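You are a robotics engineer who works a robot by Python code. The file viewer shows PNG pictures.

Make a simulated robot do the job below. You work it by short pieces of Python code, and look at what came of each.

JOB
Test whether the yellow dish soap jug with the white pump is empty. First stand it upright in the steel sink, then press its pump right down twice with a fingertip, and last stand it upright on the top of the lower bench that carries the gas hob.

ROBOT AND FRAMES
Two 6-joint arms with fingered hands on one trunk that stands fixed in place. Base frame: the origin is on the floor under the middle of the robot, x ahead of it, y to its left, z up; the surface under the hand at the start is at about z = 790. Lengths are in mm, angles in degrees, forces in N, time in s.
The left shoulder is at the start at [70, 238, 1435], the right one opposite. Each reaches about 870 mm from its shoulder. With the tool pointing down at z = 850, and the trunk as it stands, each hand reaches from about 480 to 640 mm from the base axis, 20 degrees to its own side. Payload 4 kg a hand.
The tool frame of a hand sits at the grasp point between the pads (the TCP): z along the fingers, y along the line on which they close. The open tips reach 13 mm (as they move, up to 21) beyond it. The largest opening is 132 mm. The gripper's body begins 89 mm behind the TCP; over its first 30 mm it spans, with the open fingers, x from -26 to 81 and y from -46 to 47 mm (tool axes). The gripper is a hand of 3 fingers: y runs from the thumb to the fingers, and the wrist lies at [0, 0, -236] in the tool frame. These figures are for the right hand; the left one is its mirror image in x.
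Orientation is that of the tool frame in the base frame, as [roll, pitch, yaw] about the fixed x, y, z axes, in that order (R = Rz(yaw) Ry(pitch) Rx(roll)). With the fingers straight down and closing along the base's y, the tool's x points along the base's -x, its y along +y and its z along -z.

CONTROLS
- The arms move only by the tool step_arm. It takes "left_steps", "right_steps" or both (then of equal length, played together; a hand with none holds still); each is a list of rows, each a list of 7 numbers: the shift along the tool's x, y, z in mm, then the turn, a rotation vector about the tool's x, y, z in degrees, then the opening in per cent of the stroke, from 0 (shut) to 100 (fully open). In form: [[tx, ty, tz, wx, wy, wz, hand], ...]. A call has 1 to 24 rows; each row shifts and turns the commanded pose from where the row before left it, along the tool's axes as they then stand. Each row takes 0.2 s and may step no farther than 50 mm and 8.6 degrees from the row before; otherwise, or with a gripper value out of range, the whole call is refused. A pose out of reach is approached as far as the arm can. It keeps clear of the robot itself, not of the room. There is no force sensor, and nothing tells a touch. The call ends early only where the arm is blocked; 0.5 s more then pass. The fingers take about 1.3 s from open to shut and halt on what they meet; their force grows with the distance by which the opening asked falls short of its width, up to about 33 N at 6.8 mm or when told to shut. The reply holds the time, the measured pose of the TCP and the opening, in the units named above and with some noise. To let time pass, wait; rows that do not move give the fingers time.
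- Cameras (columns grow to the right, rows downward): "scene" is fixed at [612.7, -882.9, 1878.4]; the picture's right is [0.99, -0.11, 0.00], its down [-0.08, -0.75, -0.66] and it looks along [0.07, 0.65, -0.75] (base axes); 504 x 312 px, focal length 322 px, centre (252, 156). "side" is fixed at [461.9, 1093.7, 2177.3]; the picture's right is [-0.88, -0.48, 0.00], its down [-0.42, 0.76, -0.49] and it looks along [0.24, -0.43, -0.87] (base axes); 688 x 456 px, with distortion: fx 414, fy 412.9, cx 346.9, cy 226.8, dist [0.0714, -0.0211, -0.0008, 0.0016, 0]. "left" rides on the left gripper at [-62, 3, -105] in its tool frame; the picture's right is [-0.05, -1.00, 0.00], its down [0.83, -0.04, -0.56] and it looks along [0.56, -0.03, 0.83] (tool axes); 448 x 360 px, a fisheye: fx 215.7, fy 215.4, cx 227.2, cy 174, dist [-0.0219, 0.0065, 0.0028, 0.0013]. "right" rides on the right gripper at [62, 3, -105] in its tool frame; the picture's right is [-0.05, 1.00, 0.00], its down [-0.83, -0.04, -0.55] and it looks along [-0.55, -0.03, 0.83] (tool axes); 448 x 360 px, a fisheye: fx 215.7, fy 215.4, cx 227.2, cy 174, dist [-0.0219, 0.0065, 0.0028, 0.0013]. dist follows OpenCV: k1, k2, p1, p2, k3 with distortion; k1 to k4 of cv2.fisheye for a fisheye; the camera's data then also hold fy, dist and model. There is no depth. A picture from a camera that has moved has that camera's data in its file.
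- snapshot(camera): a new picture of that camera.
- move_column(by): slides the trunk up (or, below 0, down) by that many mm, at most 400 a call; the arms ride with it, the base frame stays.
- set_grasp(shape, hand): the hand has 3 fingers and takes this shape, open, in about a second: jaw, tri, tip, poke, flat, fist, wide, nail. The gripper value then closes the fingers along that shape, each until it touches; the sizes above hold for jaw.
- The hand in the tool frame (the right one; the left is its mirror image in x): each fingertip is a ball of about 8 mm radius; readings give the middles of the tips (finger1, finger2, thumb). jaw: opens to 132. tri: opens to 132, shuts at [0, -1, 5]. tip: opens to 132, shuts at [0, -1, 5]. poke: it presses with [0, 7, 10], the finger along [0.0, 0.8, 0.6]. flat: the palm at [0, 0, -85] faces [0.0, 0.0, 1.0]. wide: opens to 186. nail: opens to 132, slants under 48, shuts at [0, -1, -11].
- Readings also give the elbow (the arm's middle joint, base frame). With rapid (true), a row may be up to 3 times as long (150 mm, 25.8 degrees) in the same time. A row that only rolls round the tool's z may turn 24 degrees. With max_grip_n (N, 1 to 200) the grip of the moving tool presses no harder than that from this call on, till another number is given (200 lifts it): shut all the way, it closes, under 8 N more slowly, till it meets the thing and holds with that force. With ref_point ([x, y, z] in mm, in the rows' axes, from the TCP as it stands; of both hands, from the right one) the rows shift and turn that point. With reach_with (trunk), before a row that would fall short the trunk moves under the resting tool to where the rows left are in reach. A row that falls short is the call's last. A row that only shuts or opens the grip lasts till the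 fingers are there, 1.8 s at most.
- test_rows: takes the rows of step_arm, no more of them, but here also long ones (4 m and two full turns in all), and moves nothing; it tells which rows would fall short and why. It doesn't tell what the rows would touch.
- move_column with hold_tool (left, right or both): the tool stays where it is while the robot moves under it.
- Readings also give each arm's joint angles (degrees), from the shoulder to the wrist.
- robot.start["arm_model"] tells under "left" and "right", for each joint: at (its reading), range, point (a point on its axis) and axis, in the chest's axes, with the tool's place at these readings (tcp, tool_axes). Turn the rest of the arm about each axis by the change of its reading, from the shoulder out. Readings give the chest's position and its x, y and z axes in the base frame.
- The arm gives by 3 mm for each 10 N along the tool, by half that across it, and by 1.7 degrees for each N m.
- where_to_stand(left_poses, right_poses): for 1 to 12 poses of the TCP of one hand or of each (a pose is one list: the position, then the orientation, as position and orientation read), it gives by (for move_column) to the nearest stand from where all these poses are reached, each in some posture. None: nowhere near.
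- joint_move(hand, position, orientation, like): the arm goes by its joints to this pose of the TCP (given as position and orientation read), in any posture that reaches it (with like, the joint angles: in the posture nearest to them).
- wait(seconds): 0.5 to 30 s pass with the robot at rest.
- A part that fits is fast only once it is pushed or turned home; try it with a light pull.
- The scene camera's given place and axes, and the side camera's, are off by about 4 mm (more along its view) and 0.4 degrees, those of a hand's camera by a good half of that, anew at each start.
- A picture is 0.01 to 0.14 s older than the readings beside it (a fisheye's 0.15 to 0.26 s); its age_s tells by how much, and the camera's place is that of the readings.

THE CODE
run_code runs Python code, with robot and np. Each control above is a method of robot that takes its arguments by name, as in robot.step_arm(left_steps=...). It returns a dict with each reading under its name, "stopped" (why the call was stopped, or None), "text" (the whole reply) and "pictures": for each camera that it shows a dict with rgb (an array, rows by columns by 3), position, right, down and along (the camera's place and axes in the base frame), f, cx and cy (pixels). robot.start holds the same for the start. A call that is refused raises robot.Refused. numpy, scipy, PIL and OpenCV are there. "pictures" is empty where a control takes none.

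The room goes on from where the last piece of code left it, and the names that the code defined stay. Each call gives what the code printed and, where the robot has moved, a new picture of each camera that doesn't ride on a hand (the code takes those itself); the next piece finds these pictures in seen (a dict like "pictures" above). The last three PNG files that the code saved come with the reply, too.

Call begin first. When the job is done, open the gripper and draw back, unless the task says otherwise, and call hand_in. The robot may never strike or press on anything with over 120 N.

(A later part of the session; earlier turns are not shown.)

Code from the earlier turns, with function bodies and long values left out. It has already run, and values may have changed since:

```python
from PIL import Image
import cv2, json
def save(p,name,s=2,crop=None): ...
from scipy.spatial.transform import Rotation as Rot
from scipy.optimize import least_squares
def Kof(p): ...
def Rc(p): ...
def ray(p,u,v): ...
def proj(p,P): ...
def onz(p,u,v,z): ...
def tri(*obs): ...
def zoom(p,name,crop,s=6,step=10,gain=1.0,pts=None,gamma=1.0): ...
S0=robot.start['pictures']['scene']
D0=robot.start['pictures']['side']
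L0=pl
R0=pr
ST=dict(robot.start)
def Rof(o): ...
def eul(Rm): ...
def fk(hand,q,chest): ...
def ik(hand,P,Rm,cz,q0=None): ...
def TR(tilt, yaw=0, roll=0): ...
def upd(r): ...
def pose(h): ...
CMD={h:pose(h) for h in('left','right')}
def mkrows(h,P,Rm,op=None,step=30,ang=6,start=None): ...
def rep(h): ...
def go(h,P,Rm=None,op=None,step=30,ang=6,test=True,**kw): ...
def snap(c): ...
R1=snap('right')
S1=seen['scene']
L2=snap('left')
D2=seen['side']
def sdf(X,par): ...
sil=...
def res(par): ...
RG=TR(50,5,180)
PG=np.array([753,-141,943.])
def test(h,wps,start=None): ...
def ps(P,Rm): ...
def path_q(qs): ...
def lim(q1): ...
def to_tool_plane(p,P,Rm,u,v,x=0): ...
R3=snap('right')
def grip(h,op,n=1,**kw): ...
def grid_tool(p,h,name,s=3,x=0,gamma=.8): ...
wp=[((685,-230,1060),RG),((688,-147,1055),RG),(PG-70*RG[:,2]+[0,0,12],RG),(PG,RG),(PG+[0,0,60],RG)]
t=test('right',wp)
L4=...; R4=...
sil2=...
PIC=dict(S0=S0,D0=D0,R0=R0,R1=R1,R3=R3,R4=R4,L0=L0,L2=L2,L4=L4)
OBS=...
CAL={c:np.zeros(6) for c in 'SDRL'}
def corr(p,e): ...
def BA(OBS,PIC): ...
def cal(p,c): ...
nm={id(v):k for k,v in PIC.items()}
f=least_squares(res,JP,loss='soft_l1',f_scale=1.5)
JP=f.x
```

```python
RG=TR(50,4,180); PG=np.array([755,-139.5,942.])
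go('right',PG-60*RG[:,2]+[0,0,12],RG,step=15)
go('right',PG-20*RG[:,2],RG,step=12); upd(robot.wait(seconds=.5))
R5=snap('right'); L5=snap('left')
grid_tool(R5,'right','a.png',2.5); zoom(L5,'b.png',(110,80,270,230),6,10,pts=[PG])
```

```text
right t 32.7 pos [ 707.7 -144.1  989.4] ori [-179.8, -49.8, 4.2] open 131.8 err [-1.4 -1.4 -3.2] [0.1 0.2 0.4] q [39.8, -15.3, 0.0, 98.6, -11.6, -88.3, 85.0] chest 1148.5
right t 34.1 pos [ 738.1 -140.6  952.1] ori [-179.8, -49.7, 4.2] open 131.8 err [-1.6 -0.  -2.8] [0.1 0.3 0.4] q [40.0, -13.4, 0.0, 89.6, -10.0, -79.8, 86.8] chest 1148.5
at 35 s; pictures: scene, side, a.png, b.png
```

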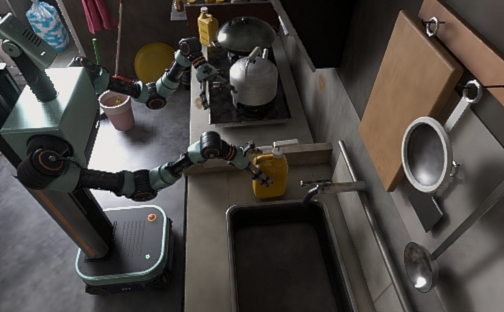

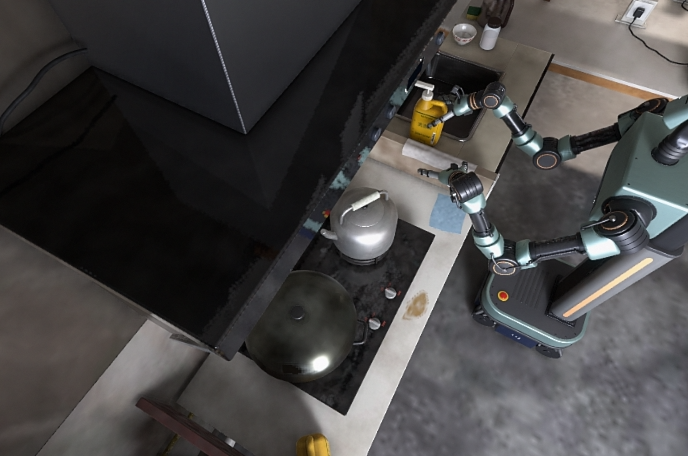

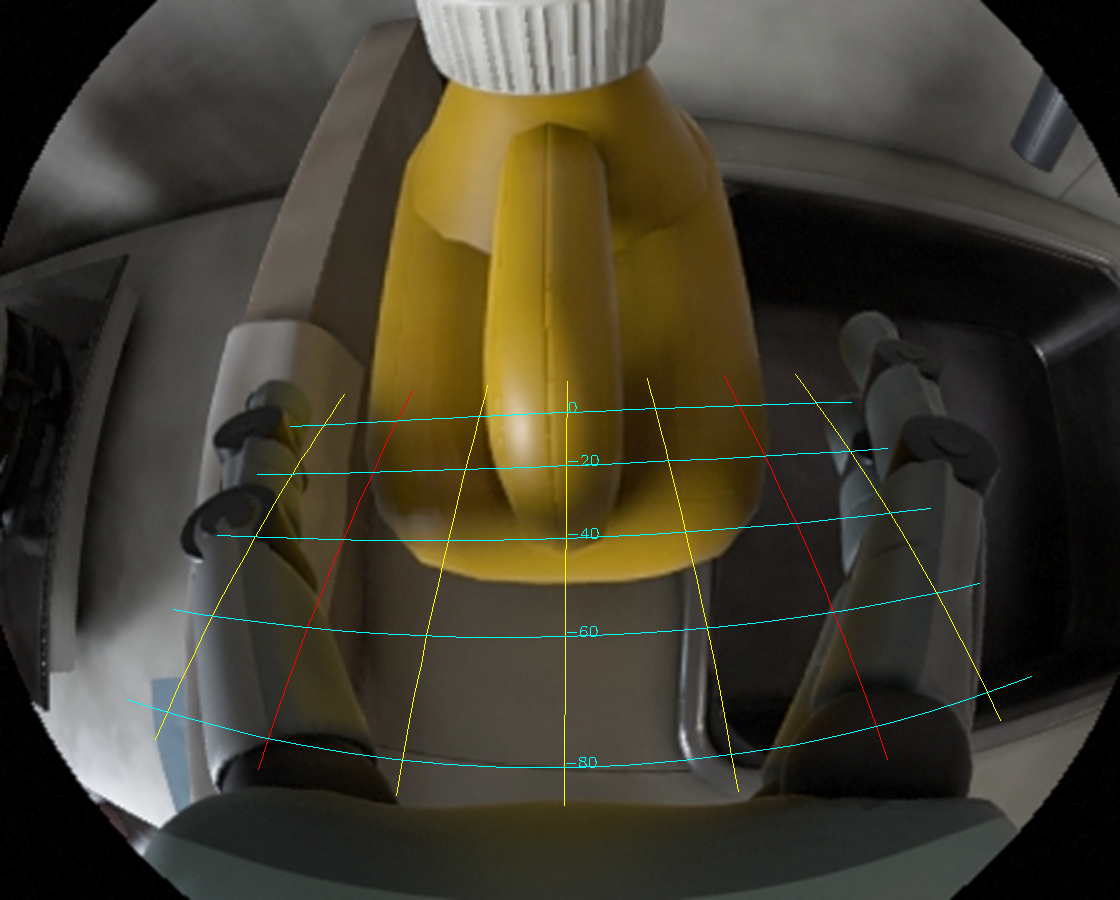

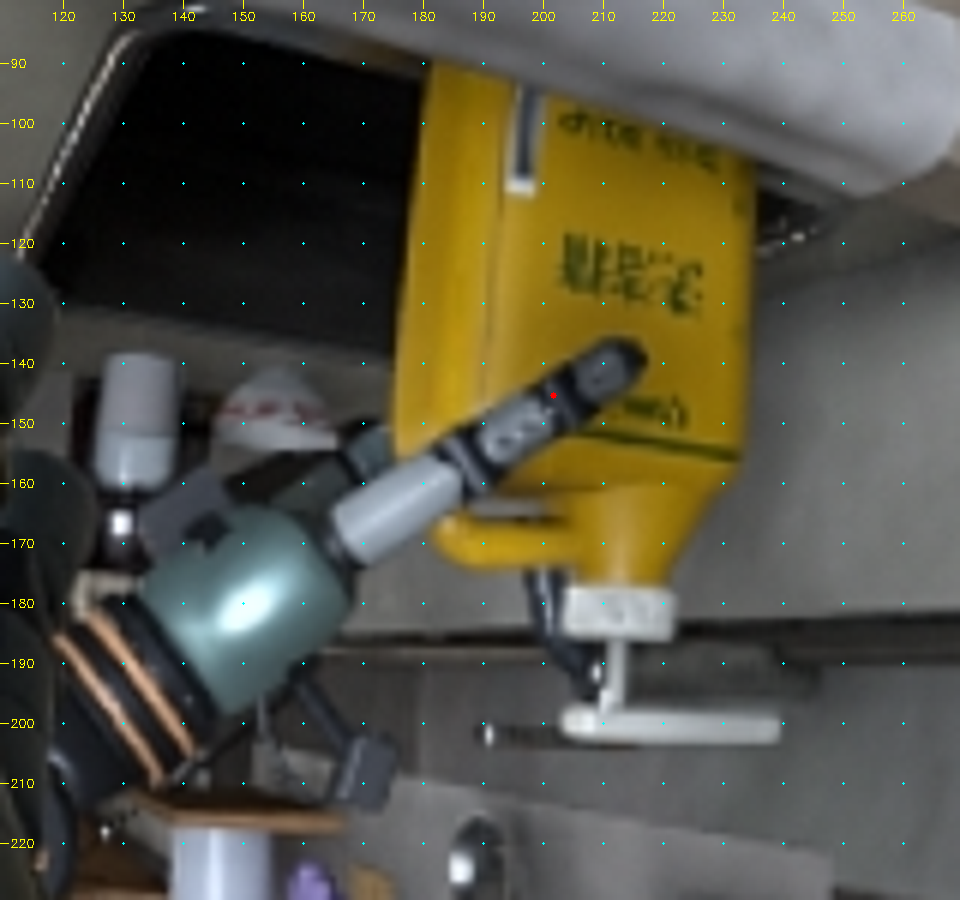

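```python
P,Rm=pose('right')
for u,v in [(132,166),(144,157),(150,165),(137,174),(123,176),(118,185),(136,211),(175,203),(173,214),(165,213),(168,171)]:
    o,d=ray(cal(L5,'L'),u,v); o=Rm.T@(o-P); d=Rm.T@d; print((u,v),o-d*o[1]/d[1])
go('right',PG-2*RG[:,2]+[0,0,1],RG,step=8)
grip('right',72); grip('right',0); upd(robot.wait(seconds=.5)); rep('right')
R6=snap('right'); L6=snap('left')
grid_tool(R6,'right','a.png',2.5); zoom(L6,'b.png',(110,80,270,230),6,10,pts=[PG])
```

```text
(132, 166) [ -41.     0.  -134.2]
(144, 157) [ -41.9    0.  -104. ]
(150, 165) [ -22.     0.  -102.8]
(137, 174) [ -22.6    0.  -134.8]
(123, 176) [ -35.5    0.  -160. ]
(118, 185) [ -27.4    0.  -178.1]
(136, 211) [  33.4    0.  -179.1]
(175, 203) [  70.2    0.  -105.1]
(173, 214) [  85.4    0.  -122.3]
(165, 213) [  73.1    0.  -134.4]
(168, 171) [  9.1   0.  -78.5]
right t 35.7 pos [ 748.4 -138.2  946.2] ori [-179.6, -50.0, 4.1] open 131.4 err [-5.1  1.4  1.9] [0.3 0.  0.4] q [41.1, -13.0, 0.0, 85.9, -9.6, -77.2, 87.6] chest 1148.1
right opening 125.0 [[12.4, 60.3, 6.3], [-11.6, 73.9, 5.8], [-0.3, -73.3, 4.6]]
right opening 124.8 [[12.1, 61.8, 7.6], [-11.7, 69.7, 5.5], [0.3, -70.7, 4.7]]
right t 37.2 pos [ 748.8 -138.5  946.2] ori [-179.5, -50.0, 4.0] open 123.9 err [-4.7  1.1  1.9] [0.3 0.  0.4] q [41.2, -13.0, 0.0, 85.9, -9.6, -77.2, 87.7] chest 1148.0
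at 37 s; pictures: scene, side, a.png, b.png
```

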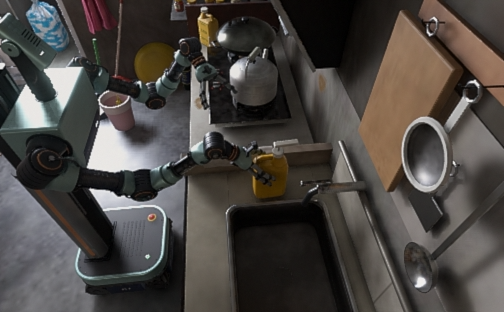

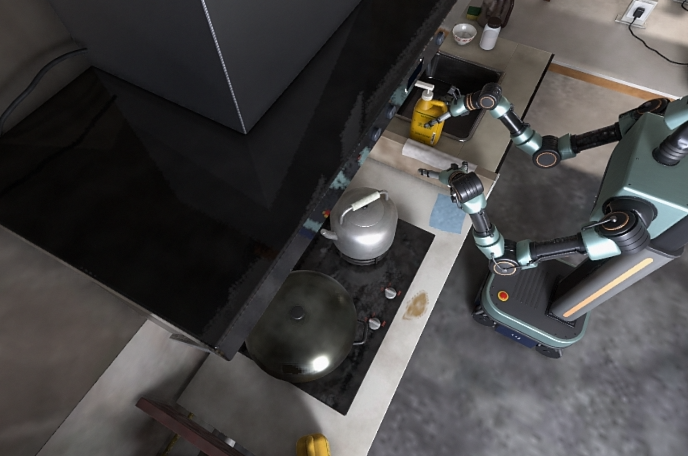

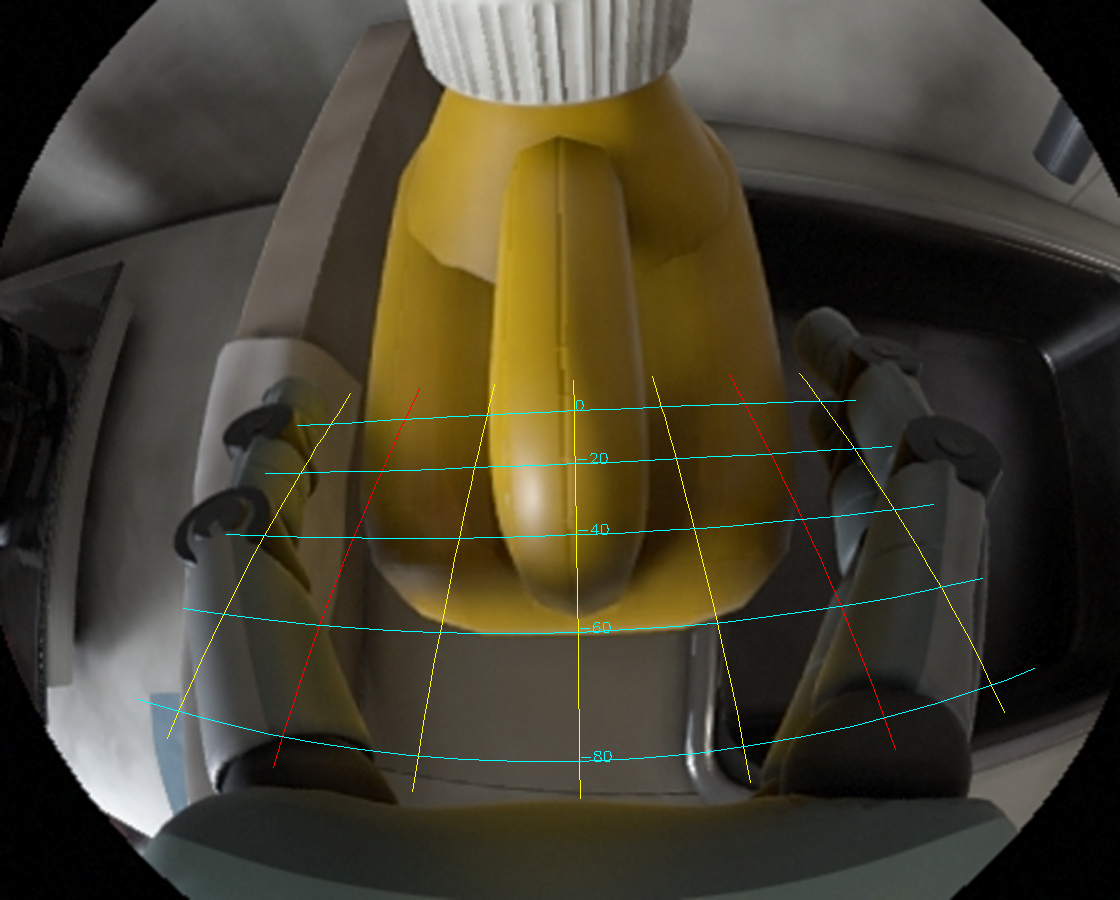

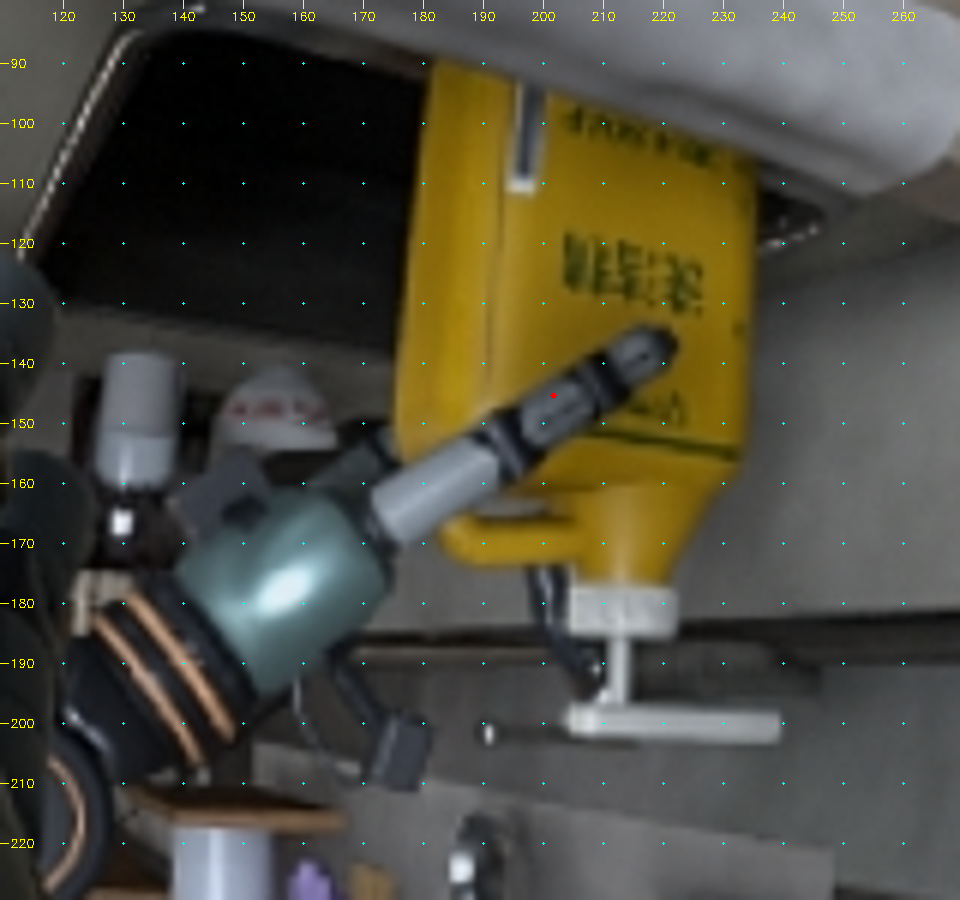

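```python
grip('right',100)
PG=np.array([742.5,-140.5,958.])
go('right',PG,RG,step=8); upd(robot.wait(seconds=.5)); rep('right')
grip('right',75); grip('right',66); rep('right')
R6=snap('right'); L6=snap('left')
grid_tool(R6,'right','a.png',2.5); zoom(L6,'b.png',(110,80,270,230),6,10,pts=[PG])
```

```text
right opening 129.3 [[12.0, 65.7, 7.3], [-12.7, 71.7, 6.4], [-0.3, -74.8, 3.7]]
right t 39.4 pos [ 739.4 -140.9  957.1] ori [-179.9, -49.9, 4.2] open 130.5 err [-3.1 -0.4 -0.9] [0.1 0.1 0.3] q [40.6, -13.5, 0.0, 89.3, -10.1, -80.1, 86.9] chest 1148.0
right t 39.9 pos [ 739.4 -140.5  956.9] ori [-179.9, -49.9, 4.2] open 131.7 err [-3.1  0.  -1.1] [0.1 0.1 0.3] q [40.6, -13.5, 0.0, 89.3, -10.0, -80.1, 86.9] chest 1148.0
right opening 96.6 [[11.6, 57.0, 6.0], [-11.5, 57.2, 4.8], [-0.5, -57.7, 3.7]]
right opening 81.2 [[12.1, 48.6, 5.7], [-11.5, 49.1, 5.0], [0.1, -48.5, 4.7]]
right t 42.5 pos [ 739.5 -141.3  956.8] ori [-179.9, -49.9, 4.2] open 81.2 err [-3.  -0.8 -1.2] [0.1 0.1 0.3] q [40.6, -13.4, 0.0, 89.3, -9.9, -80.1, 86.8] chest 1148.0
at 43 s; pictures: scene, side, a.png, b.png
```

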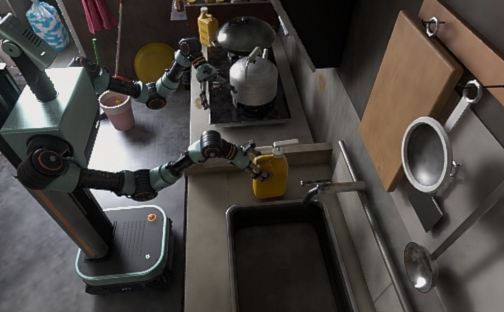

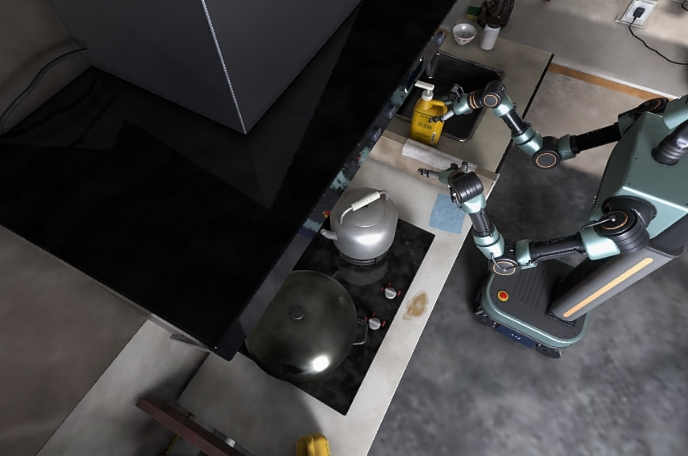

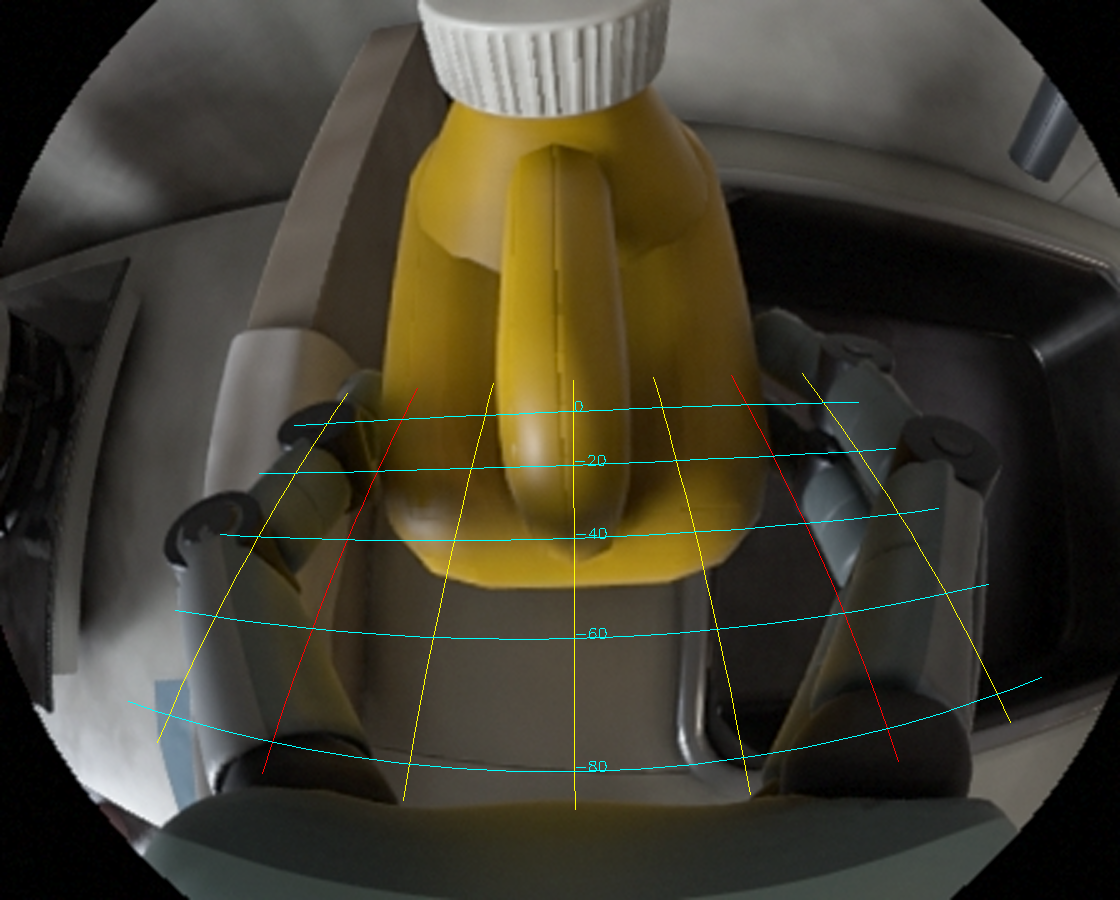

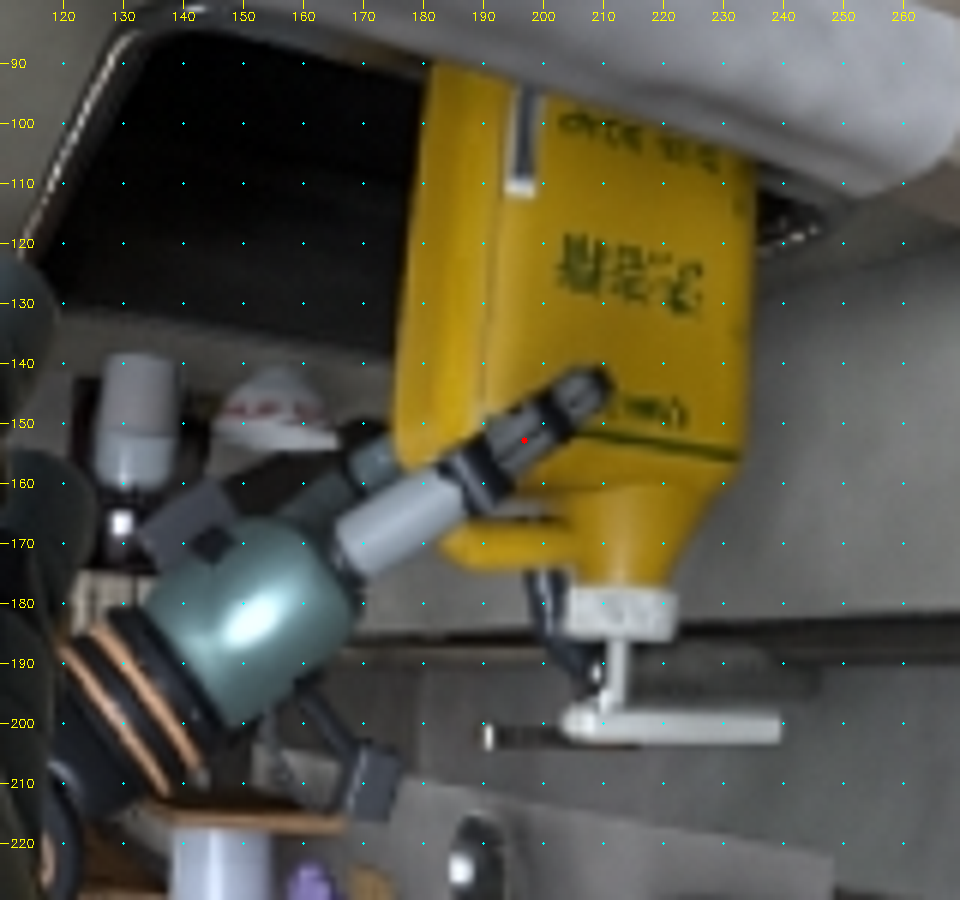

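```python
grip('right',0); upd(robot.wait(seconds=.5)); rep('right')
R7=snap('right'); L7=snap('left'); P_GRASP=pose('right')[0]
go('right',PG+[0,0,25],RG,step=6); upd(robot.wait(seconds=.7)); rep('right'); print(ST['right_fingertips'])
R8=snap('right'); L8=snap('left')
Image.fromarray(np.hstack([R7['rgb'],R8['rgb']])).resize((1568,630),Image.BICUBIC).save('a.png')
zoom(L8,'b.png',(110,80,270,240),6,10)
```

```text
right opening 78.8 [[12.3, 47.6, 4.2], [-11.5, 49.1, 5.0], [-0.5, -46.9, 3.4]]
right t 43.7 pos [ 739.7 -140.6  956.7] ori [-180.0, -49.9, 4.2] open 78.3 err [-2.8 -0.1 -1.3] [-0.   0.1  0.2] q [40.6, -13.6, 0.0, 89.2, -10.2, -80.0, 86.9] chest 1148.0
right t 45.8 pos [ 740.8 -139.5  980.9] ori [-179.9, -49.7, 4.3] open 78.2 err [-1.7  1.  -2.1] [0.  0.3 0.4] q [43.3, -13.8, 0.0, 89.9, -10.5, -83.4, 86.8] chest 1148.4
right t 46.5 pos [ 741.  -139.3  980.8] ori [-179.9, -49.7, 4.3] open 78.2 err [-1.5  1.2 -2.2] [0.  0.3 0.4] q [43.3, -13.8, 0.0, 89.9, -10.5, -83.4, 86.8] chest 1148.4
[[12.3, 47.6, 4.2], [-12.1, 48.5, 5.1], [-0.5, -46.9, 3.4]]
at 46 s; pictures: scene, side, a.png, b.png
```

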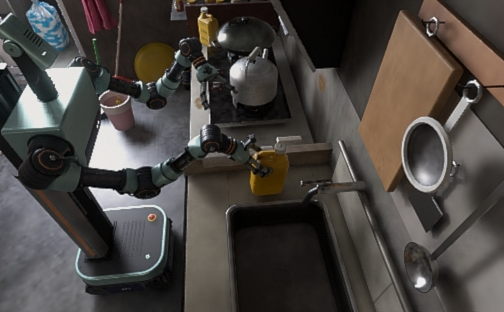

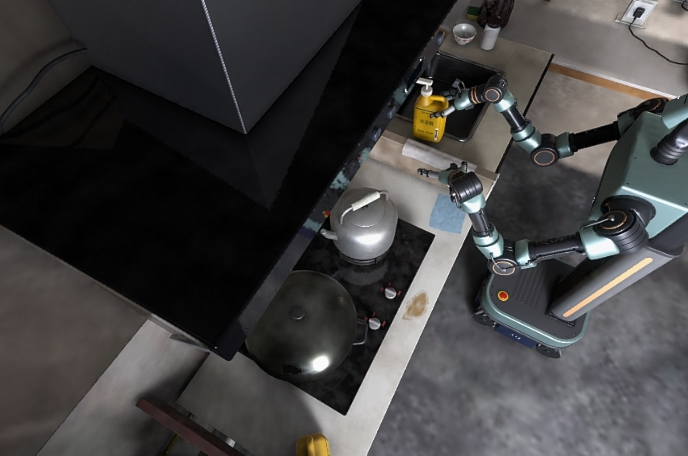

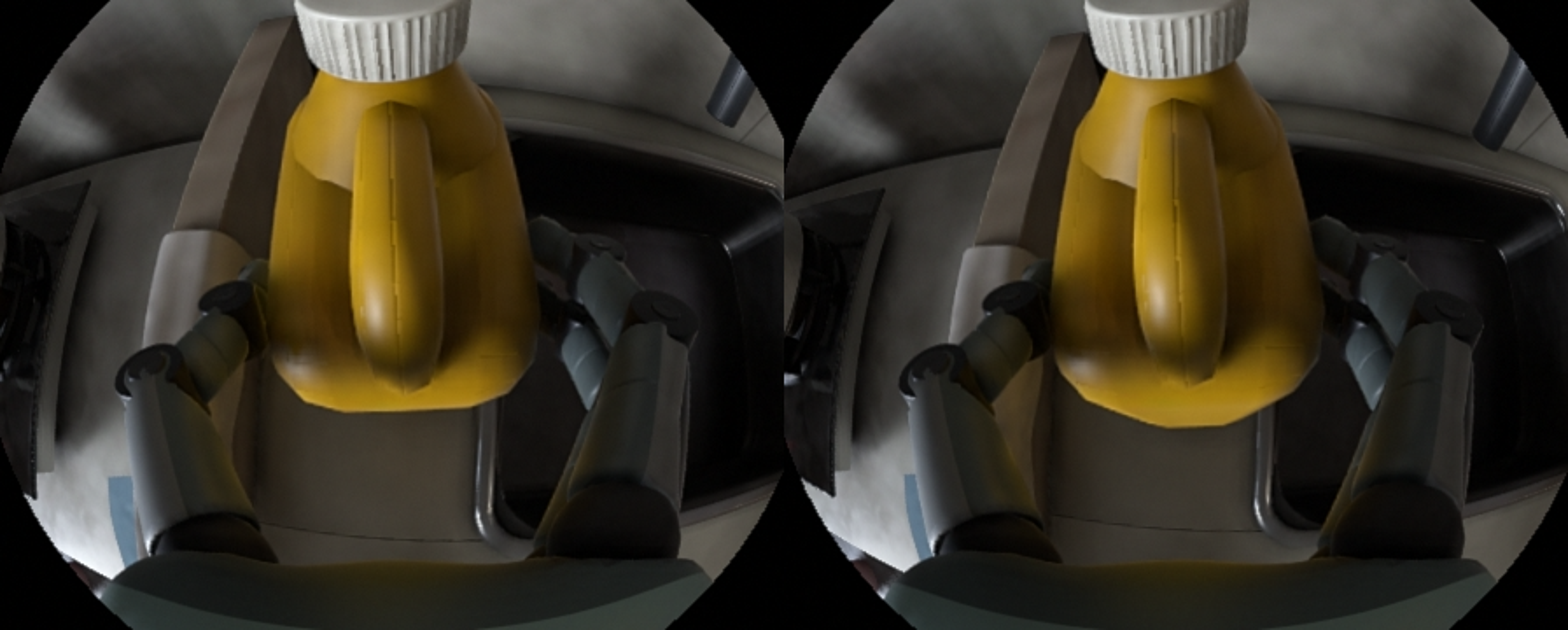

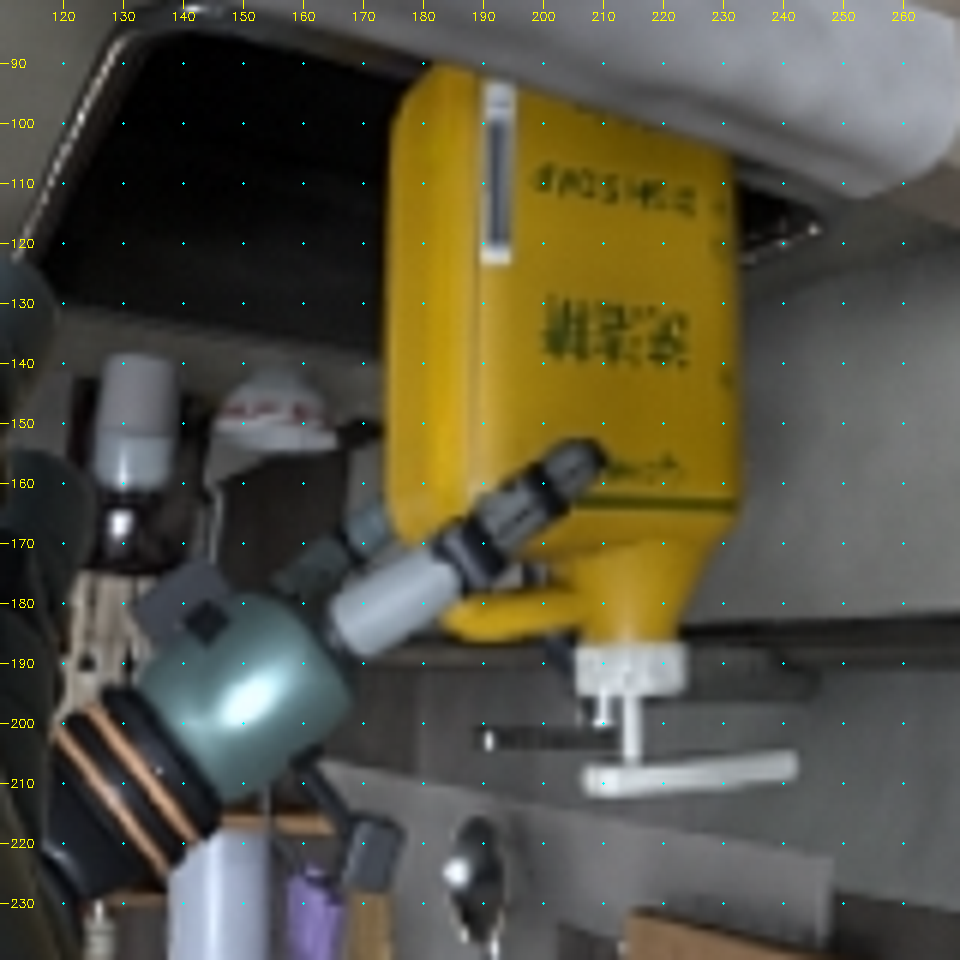

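```python
def ony(p,u,v,y):
    o,d=ray(p,u,v); return o+d*(y-o[1])/d[1]
upd(robot.wait(seconds=3)); rep('right')
R9=snap('right'); L9=snap('left')
def track(a,b,uv,w=6,sr=16):
    A=cv2.cvtColor(a['rgb'],cv2.COLOR_RGB2GRAY); B=cv2.cvtColor(b['rgb'],cv2.COLOR_RGB2GRAY); k=4
    A=cv2.resize(A,None,fx=k,fy=k,interpolation=cv2.INTER_CUBIC); B=cv2.resize(B,None,fx=k,fy=k,interpolation=cv2.INTER_CUBIC)
    u,v=int(uv[0]*k),int(uv[1]*k); w*=k; sr*=k
    T=A[max(v-w,0):v+w,max(u-w,0):u+w]; x0,y0=max(u-w-sr,0),max(v-w-sr,0)
    m=cv2.matchTemplate(B[y0:v+w+sr,x0:u+w+sr],T,cv2.TM_CCOEFF_NORMED); _,sc,_,loc=cv2.minMaxLoc(m)
    return np.array([uv[0]+(x0+loc[0]-max(u-w,0))/k,uv[1]+(y0+loc[1]-max(v-w,0))/k]),round(sc,2)
for uv,y in [((196,110),-102),((214,126),-100),((230,155),-98),((213,182),-118),((237,200),-124)]:
    a,s=track(L7,L8,uv); b,s2=track(L7,L9,uv)
    print(uv,a,s,b,s2,ony(cal(L7,'L'),*uv,y),ony(cal(L9,'L'),*b,y))
print(track(R8,R9,(222,45),15),track(R8,R9,(230,240),15))
```

```text
right t 49.5 pos [ 741.  -139.4  980.7] ori [-179.9, -49.7, 4.3] open 78.2 err [-1.5  1.1 -2.3] [0.  0.3 0.4] q [43.3, -13.8, 0.0, 89.9, -10.5, -83.4, 86.8] chest 1148.4
(196, 110) [191.8 121.2] 0.96 [191.8 121.2] 0.96 [ 714.  -102.   881.5] [ 707.7 -102.   909.7]
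(214, 126) [211.5 136. ] 0.79 [211.5 136. ] 0.8 [ 758.5 -100.   907. ] [ 754.6 -100.   931.7]
(230, 155) [229.  163.8] 0.89 [229.  163.8] 0.9 [802.  -98.  963.2] [800.8 -98.  983.9]
(213, 182) [214.8 191.8] 0.75 [215.  191.8] 0.77 [ 775.1 -118.  1022.8] [ 782.  -118.  1044.3]
(237, 200) [239.8 206.5] 0.95 [239.8 206.5] 0.96 [ 847.3 -124.  1059.1] [ 856.9 -124.  1075.3]
(array([222.,  45.]), 1.0) (array([229.8, 240.2]), 1.0)
at 49 s; pictures: scene, side
```

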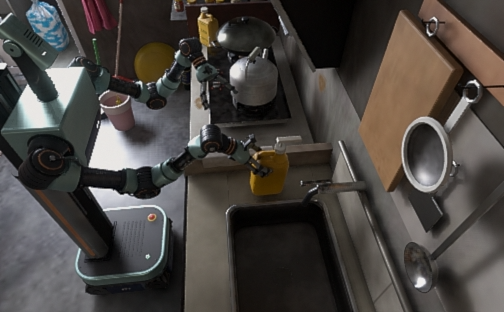

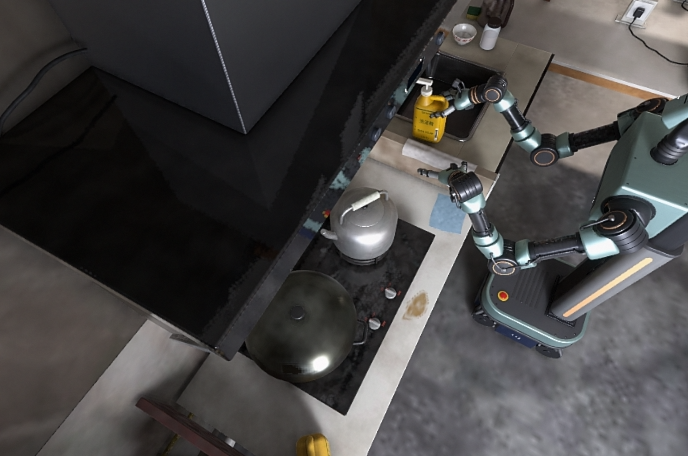

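```python
RS=TR(50,-10,180)
wp=[((742,-140,1015),RG),((660,-200,1015),RG),((645,-320,1015),TR(50,-5,180)),((665,-480,1010),RS),((735,-535,1000),RS),((735,-535,790),RS)]
t=test('right',wp)
if 'every row' in t:
    for w in wp[:3]: go('right',*w,step=14,ang=3)
    Rb=snap('right'); save(Rb,'a.png',2)
```

```text
8 rows: every row is in reach
right fingertips at the last pose, as now bent (base frame): [[738.0, -584.0, 794.0], [723.0, -581.0, 776.0], [746.0, -489.0, 786.0]]
right t 50.5 pos [ 740.  -137.8 1012.6] ori [-179.9, -49.7, 4.3] open 78.2 err [-2.   2.2 -2.4] [0.  0.3 0.4] q [47.1, -14.0, 0.0, 89.9, -10.7, -87.2, 87.0] chest 1148.4
right t 52.7 pos [ 659.5 -203.2 1012.9] ori [-179.9, -49.7, 4.3] open 78.2 err [-0.5 -3.2 -2.1] [0.  0.3 0.4] q [37.5, -5.8, 0.0, 112.0, -2.3, -99.7, 85.5] chest 1148.4
right t 55.6 pos [ 644.8 -319.8 1012.6] ori [-179.8, -49.9, -4.7] open 78.2 err [-0.2  0.2 -2.4] [0.1 0.1 0.5] q [34.9, 18.0, 0.0, 114.3, 14.0, -98.4, 99.9] chest 1149.2
at 56 s; pictures: scene, side, a.png
```

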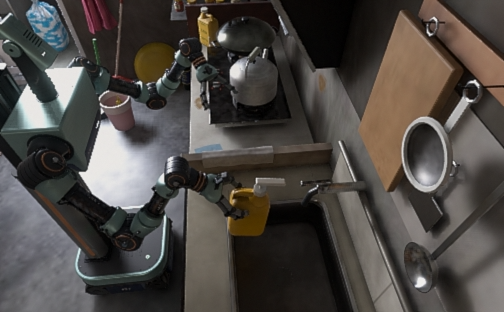

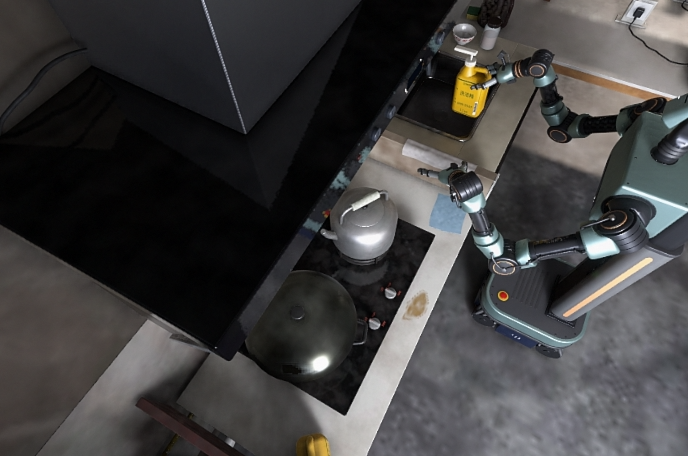

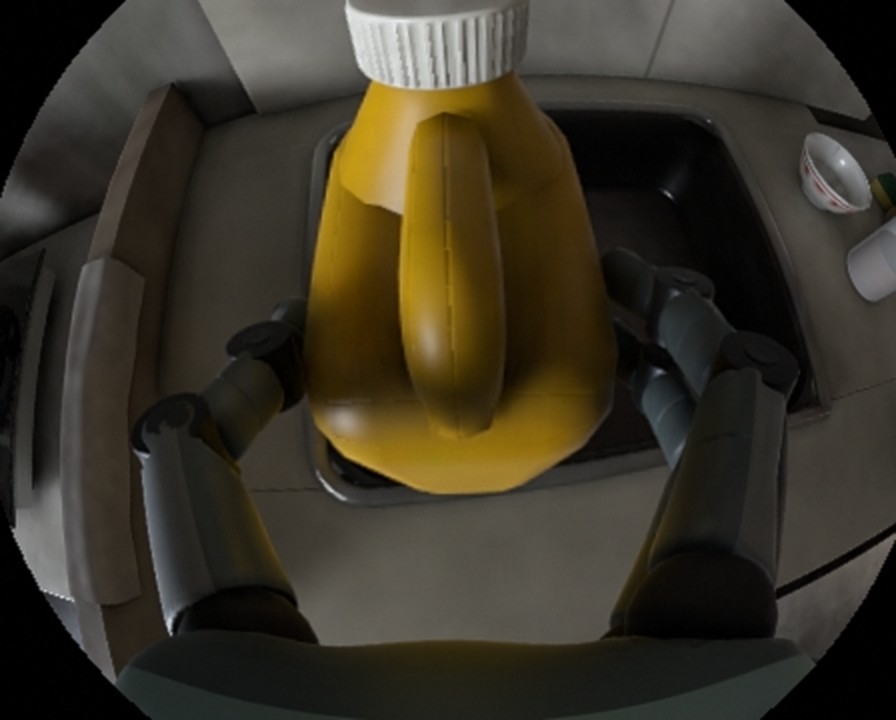

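```python
go('right',*wp[3],step=14,ang=3); go('right',*wp[4],step=14,ang=3)
go('right',(740,-535,850),RS,step=14); upd(robot.wait(seconds=.5))
Rb=snap('right'); Sb=snap('scene'); save(Rb,'a.png',2); zoom(Sb,'b.png',(190,190,370,312),7,10,gamma=.6)
print(track(R9,Rb,(222,45),15),track(R9,Rb,(230,238),12))
```

```text
right t 59.2 pos [ 664.  -480.8 1009.4] ori [179.9, -50.1, -9.8] open 78.2 err [-1.  -0.8 -0.6] [-0.1 -0.1  0.1] q [34.7, 43.5, 0.0, 98.4, 34.6, -81.8, 103.3] chest 1148.4
right t 61.8 pos [ 734.8 -535.5  998.6] ori [-179.9, -50.0, -10.1] open 78.2 err [-0.2 -0.5 -1.4] [ 0.1 -0.  -0. ] q [48.7, 36.6, 0.0, 72.6, 30.4, -73.7, 87.8] chest 1148.4
right t 64.5 pos [ 739.5 -534.6  847.5] ori [-179.8, -49.9, -10.0] open 78.2 err [-0.5  0.4 -2.5] [0.1 0.1 0.2] q [37.3, 32.8, 0.0, 63.5, 30.8, -54.1, 84.6] chest 1148.8
(array([221.5,  44.8]), 0.96) (array([228.8, 244.5]), 0.99)
at 65 s; pictures: scene, side, a.png, b.png
```

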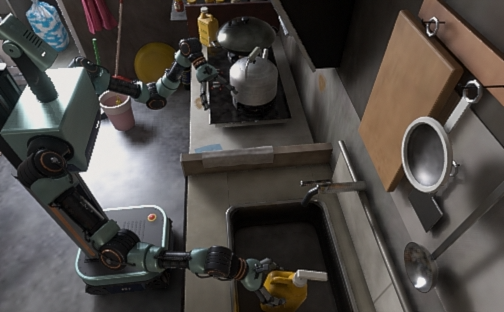

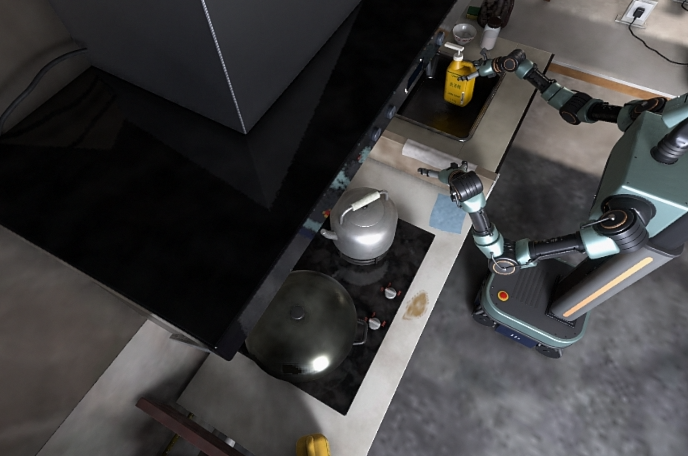

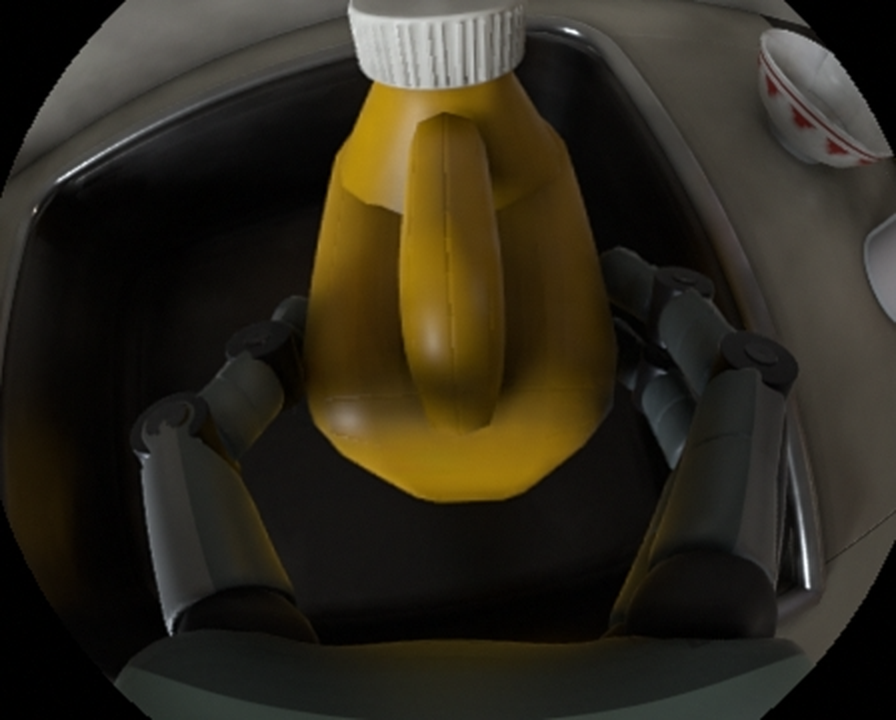

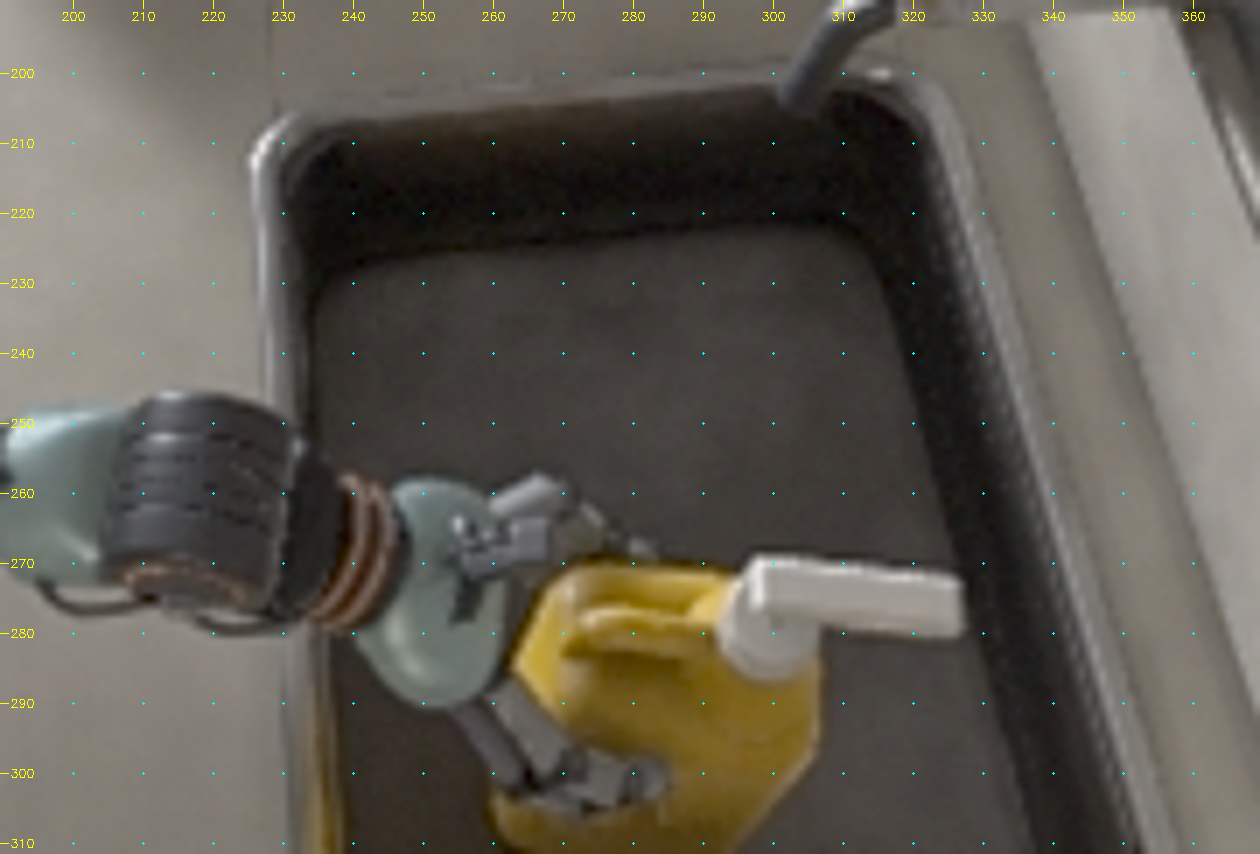

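```python
def bottom_v(p,u0=225,u1=235):
    im=p['rgb'].astype(float)[:,u0:u1].mean(1); y=im[:,0]-im[:,2]
    top=np.median(y[215:225]); bg=np.median(y[275:290]); th=(top+bg)/2
    for v in range(222,280):
        if y[v]>=th>y[v+1]: return round(v+(y[v]-th)/(y[v]-y[v+1]),1)
print('ref upright',bottom_v(R7),'lifted',bottom_v(R9),'now',bottom_v(Rb))
def quiet_go(h,P,Rm=None,**kw):
    rows,tgt=mkrows(h,P,Rm,**kw); r=upd(robot.step_arm(**{h+'_steps':rows})); CMD[h]=tgt
    if r.get('stopped') or 'short' in r['text']: print(r['text']); raise RuntimeError('stopped')
    return pose(h)[0]-tgt[0]
go('right',(740,-535,828),RS,step=8)
b0=bottom_v(snap('right'))
for z in range(825,790,-3):
    e=quiet_go('right',(740,-535,z),RS); upd(robot.wait(seconds=.5)); e=pose('right')[0]-CMD['right'][0]
    Rc_=snap('right'); b=bottom_v(Rc_); c=track(Rb,Rc_,(222,45),15)[0]
    print(z,pose('right')[0],e,ST['right_orientation'],b,c,ST['right_opening'])
    if e[2]>-0.3 or abs(b-b0)>1.5 or abs(c[1]-45)>1.5: break
save(Rc_,'a.png',2)
```

```text
ref upright 235.1 lifted 243.9 now 250.4
right t 66.2 pos [ 739.5 -534.8  825.6] ori [-179.9, -50.0, -10.0] open 78.2 err [-0.5  0.2 -2.4] [ 0.1 -0.   0.1] q [36.4, 32.1, 0.0, 61.3, 31.0, -51.1, 83.5] chest 1148.8
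825 [ 739.  -534.1  823.4] [-1.   0.9 -1.6] [-179.8, -50.0, -10.0] 249.2 [222.  45.] 78.2
822 [ 737.9 -536.3  822. ] [-2.1 -1.3  0. ] [-179.9, -50.1, -10.0] 248.0 [222.2  45.2] 78.2
at 68 s; pictures: scene, side, a.png
```

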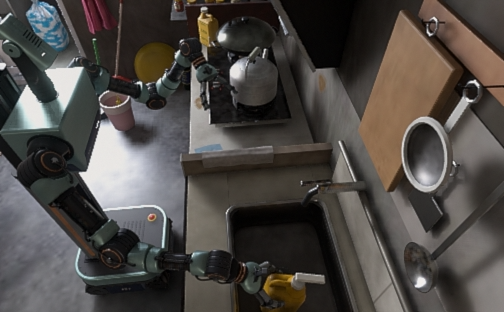

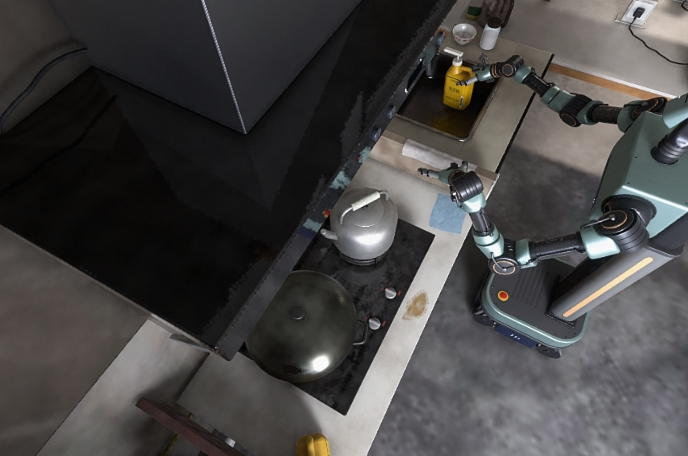

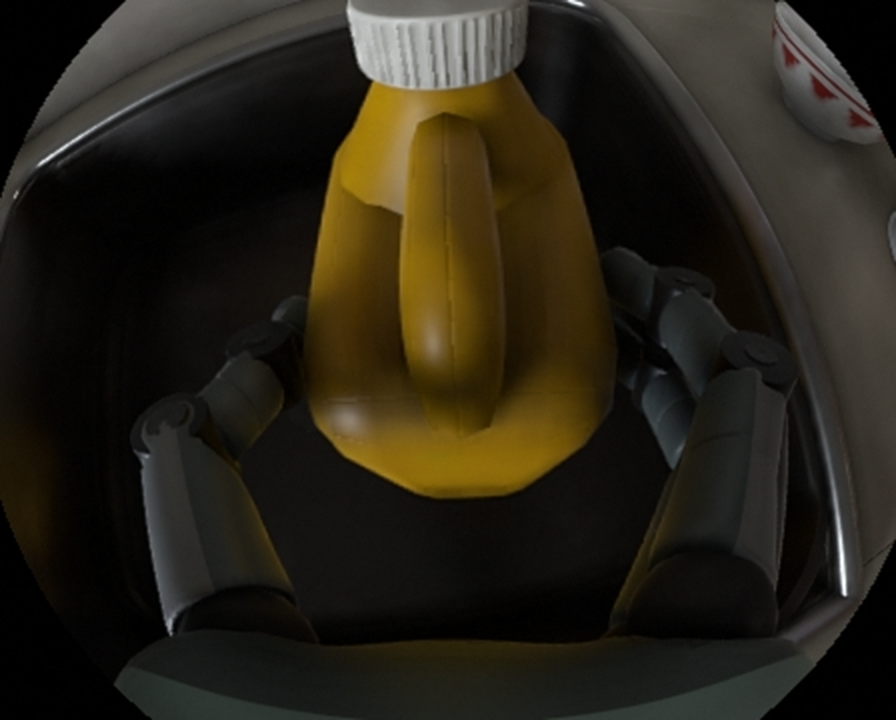

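```python
hd=np.array([np.cos(np.radians(-10)),np.sin(np.radians(-10)),0])
Pc=np.array([740,-535,822.])
for back,dn in [(5,1.5),(10,3.4),(15,5.5),(19,7.5)]:
    quiet_go('right',Pc-back*hd-[0,0,dn],RS); upd(robot.wait(seconds=.5)); e=pose('right')[0]-CMD['right'][0]
    Rc_=snap('right'); print(back,pose('right')[0],e,bottom_v(Rc_),track(R7,Rc_,(222,45),15),ST['right_opening'])
Image.fromarray(np.hstack([R7['rgb'],Rc_['rgb']])).resize((1568,630),Image.BICUBIC).save('a.png')
Db=snap('side'); zoom(Db,'b.png',(410,30,520,140),9,10,gamma=.7)
```

```text
5 [ 733.4 -533.5  819.1] [-1.7  0.6 -1.4] 245.5 (array([221.5,  43.2]), 0.94) 78.2
10 [ 729.  -533.1  817.3] [-1.2  0.2 -1.3] 242.8 (array([221.5,  43.8]), 0.95) 78.2
15 [ 723.8 -532.3  816.5] [-1.4  0.1  0. ] 240.8 (array([221.5,  44.5]), 0.96) 78.2
19 [ 720.4 -532.3  815.7] [-0.9 -0.6  1.2] 238.6 (array([221.5,  45. ]), 0.96) 78.3
at 73 s; pictures: scene, side, a.png, b.png
```

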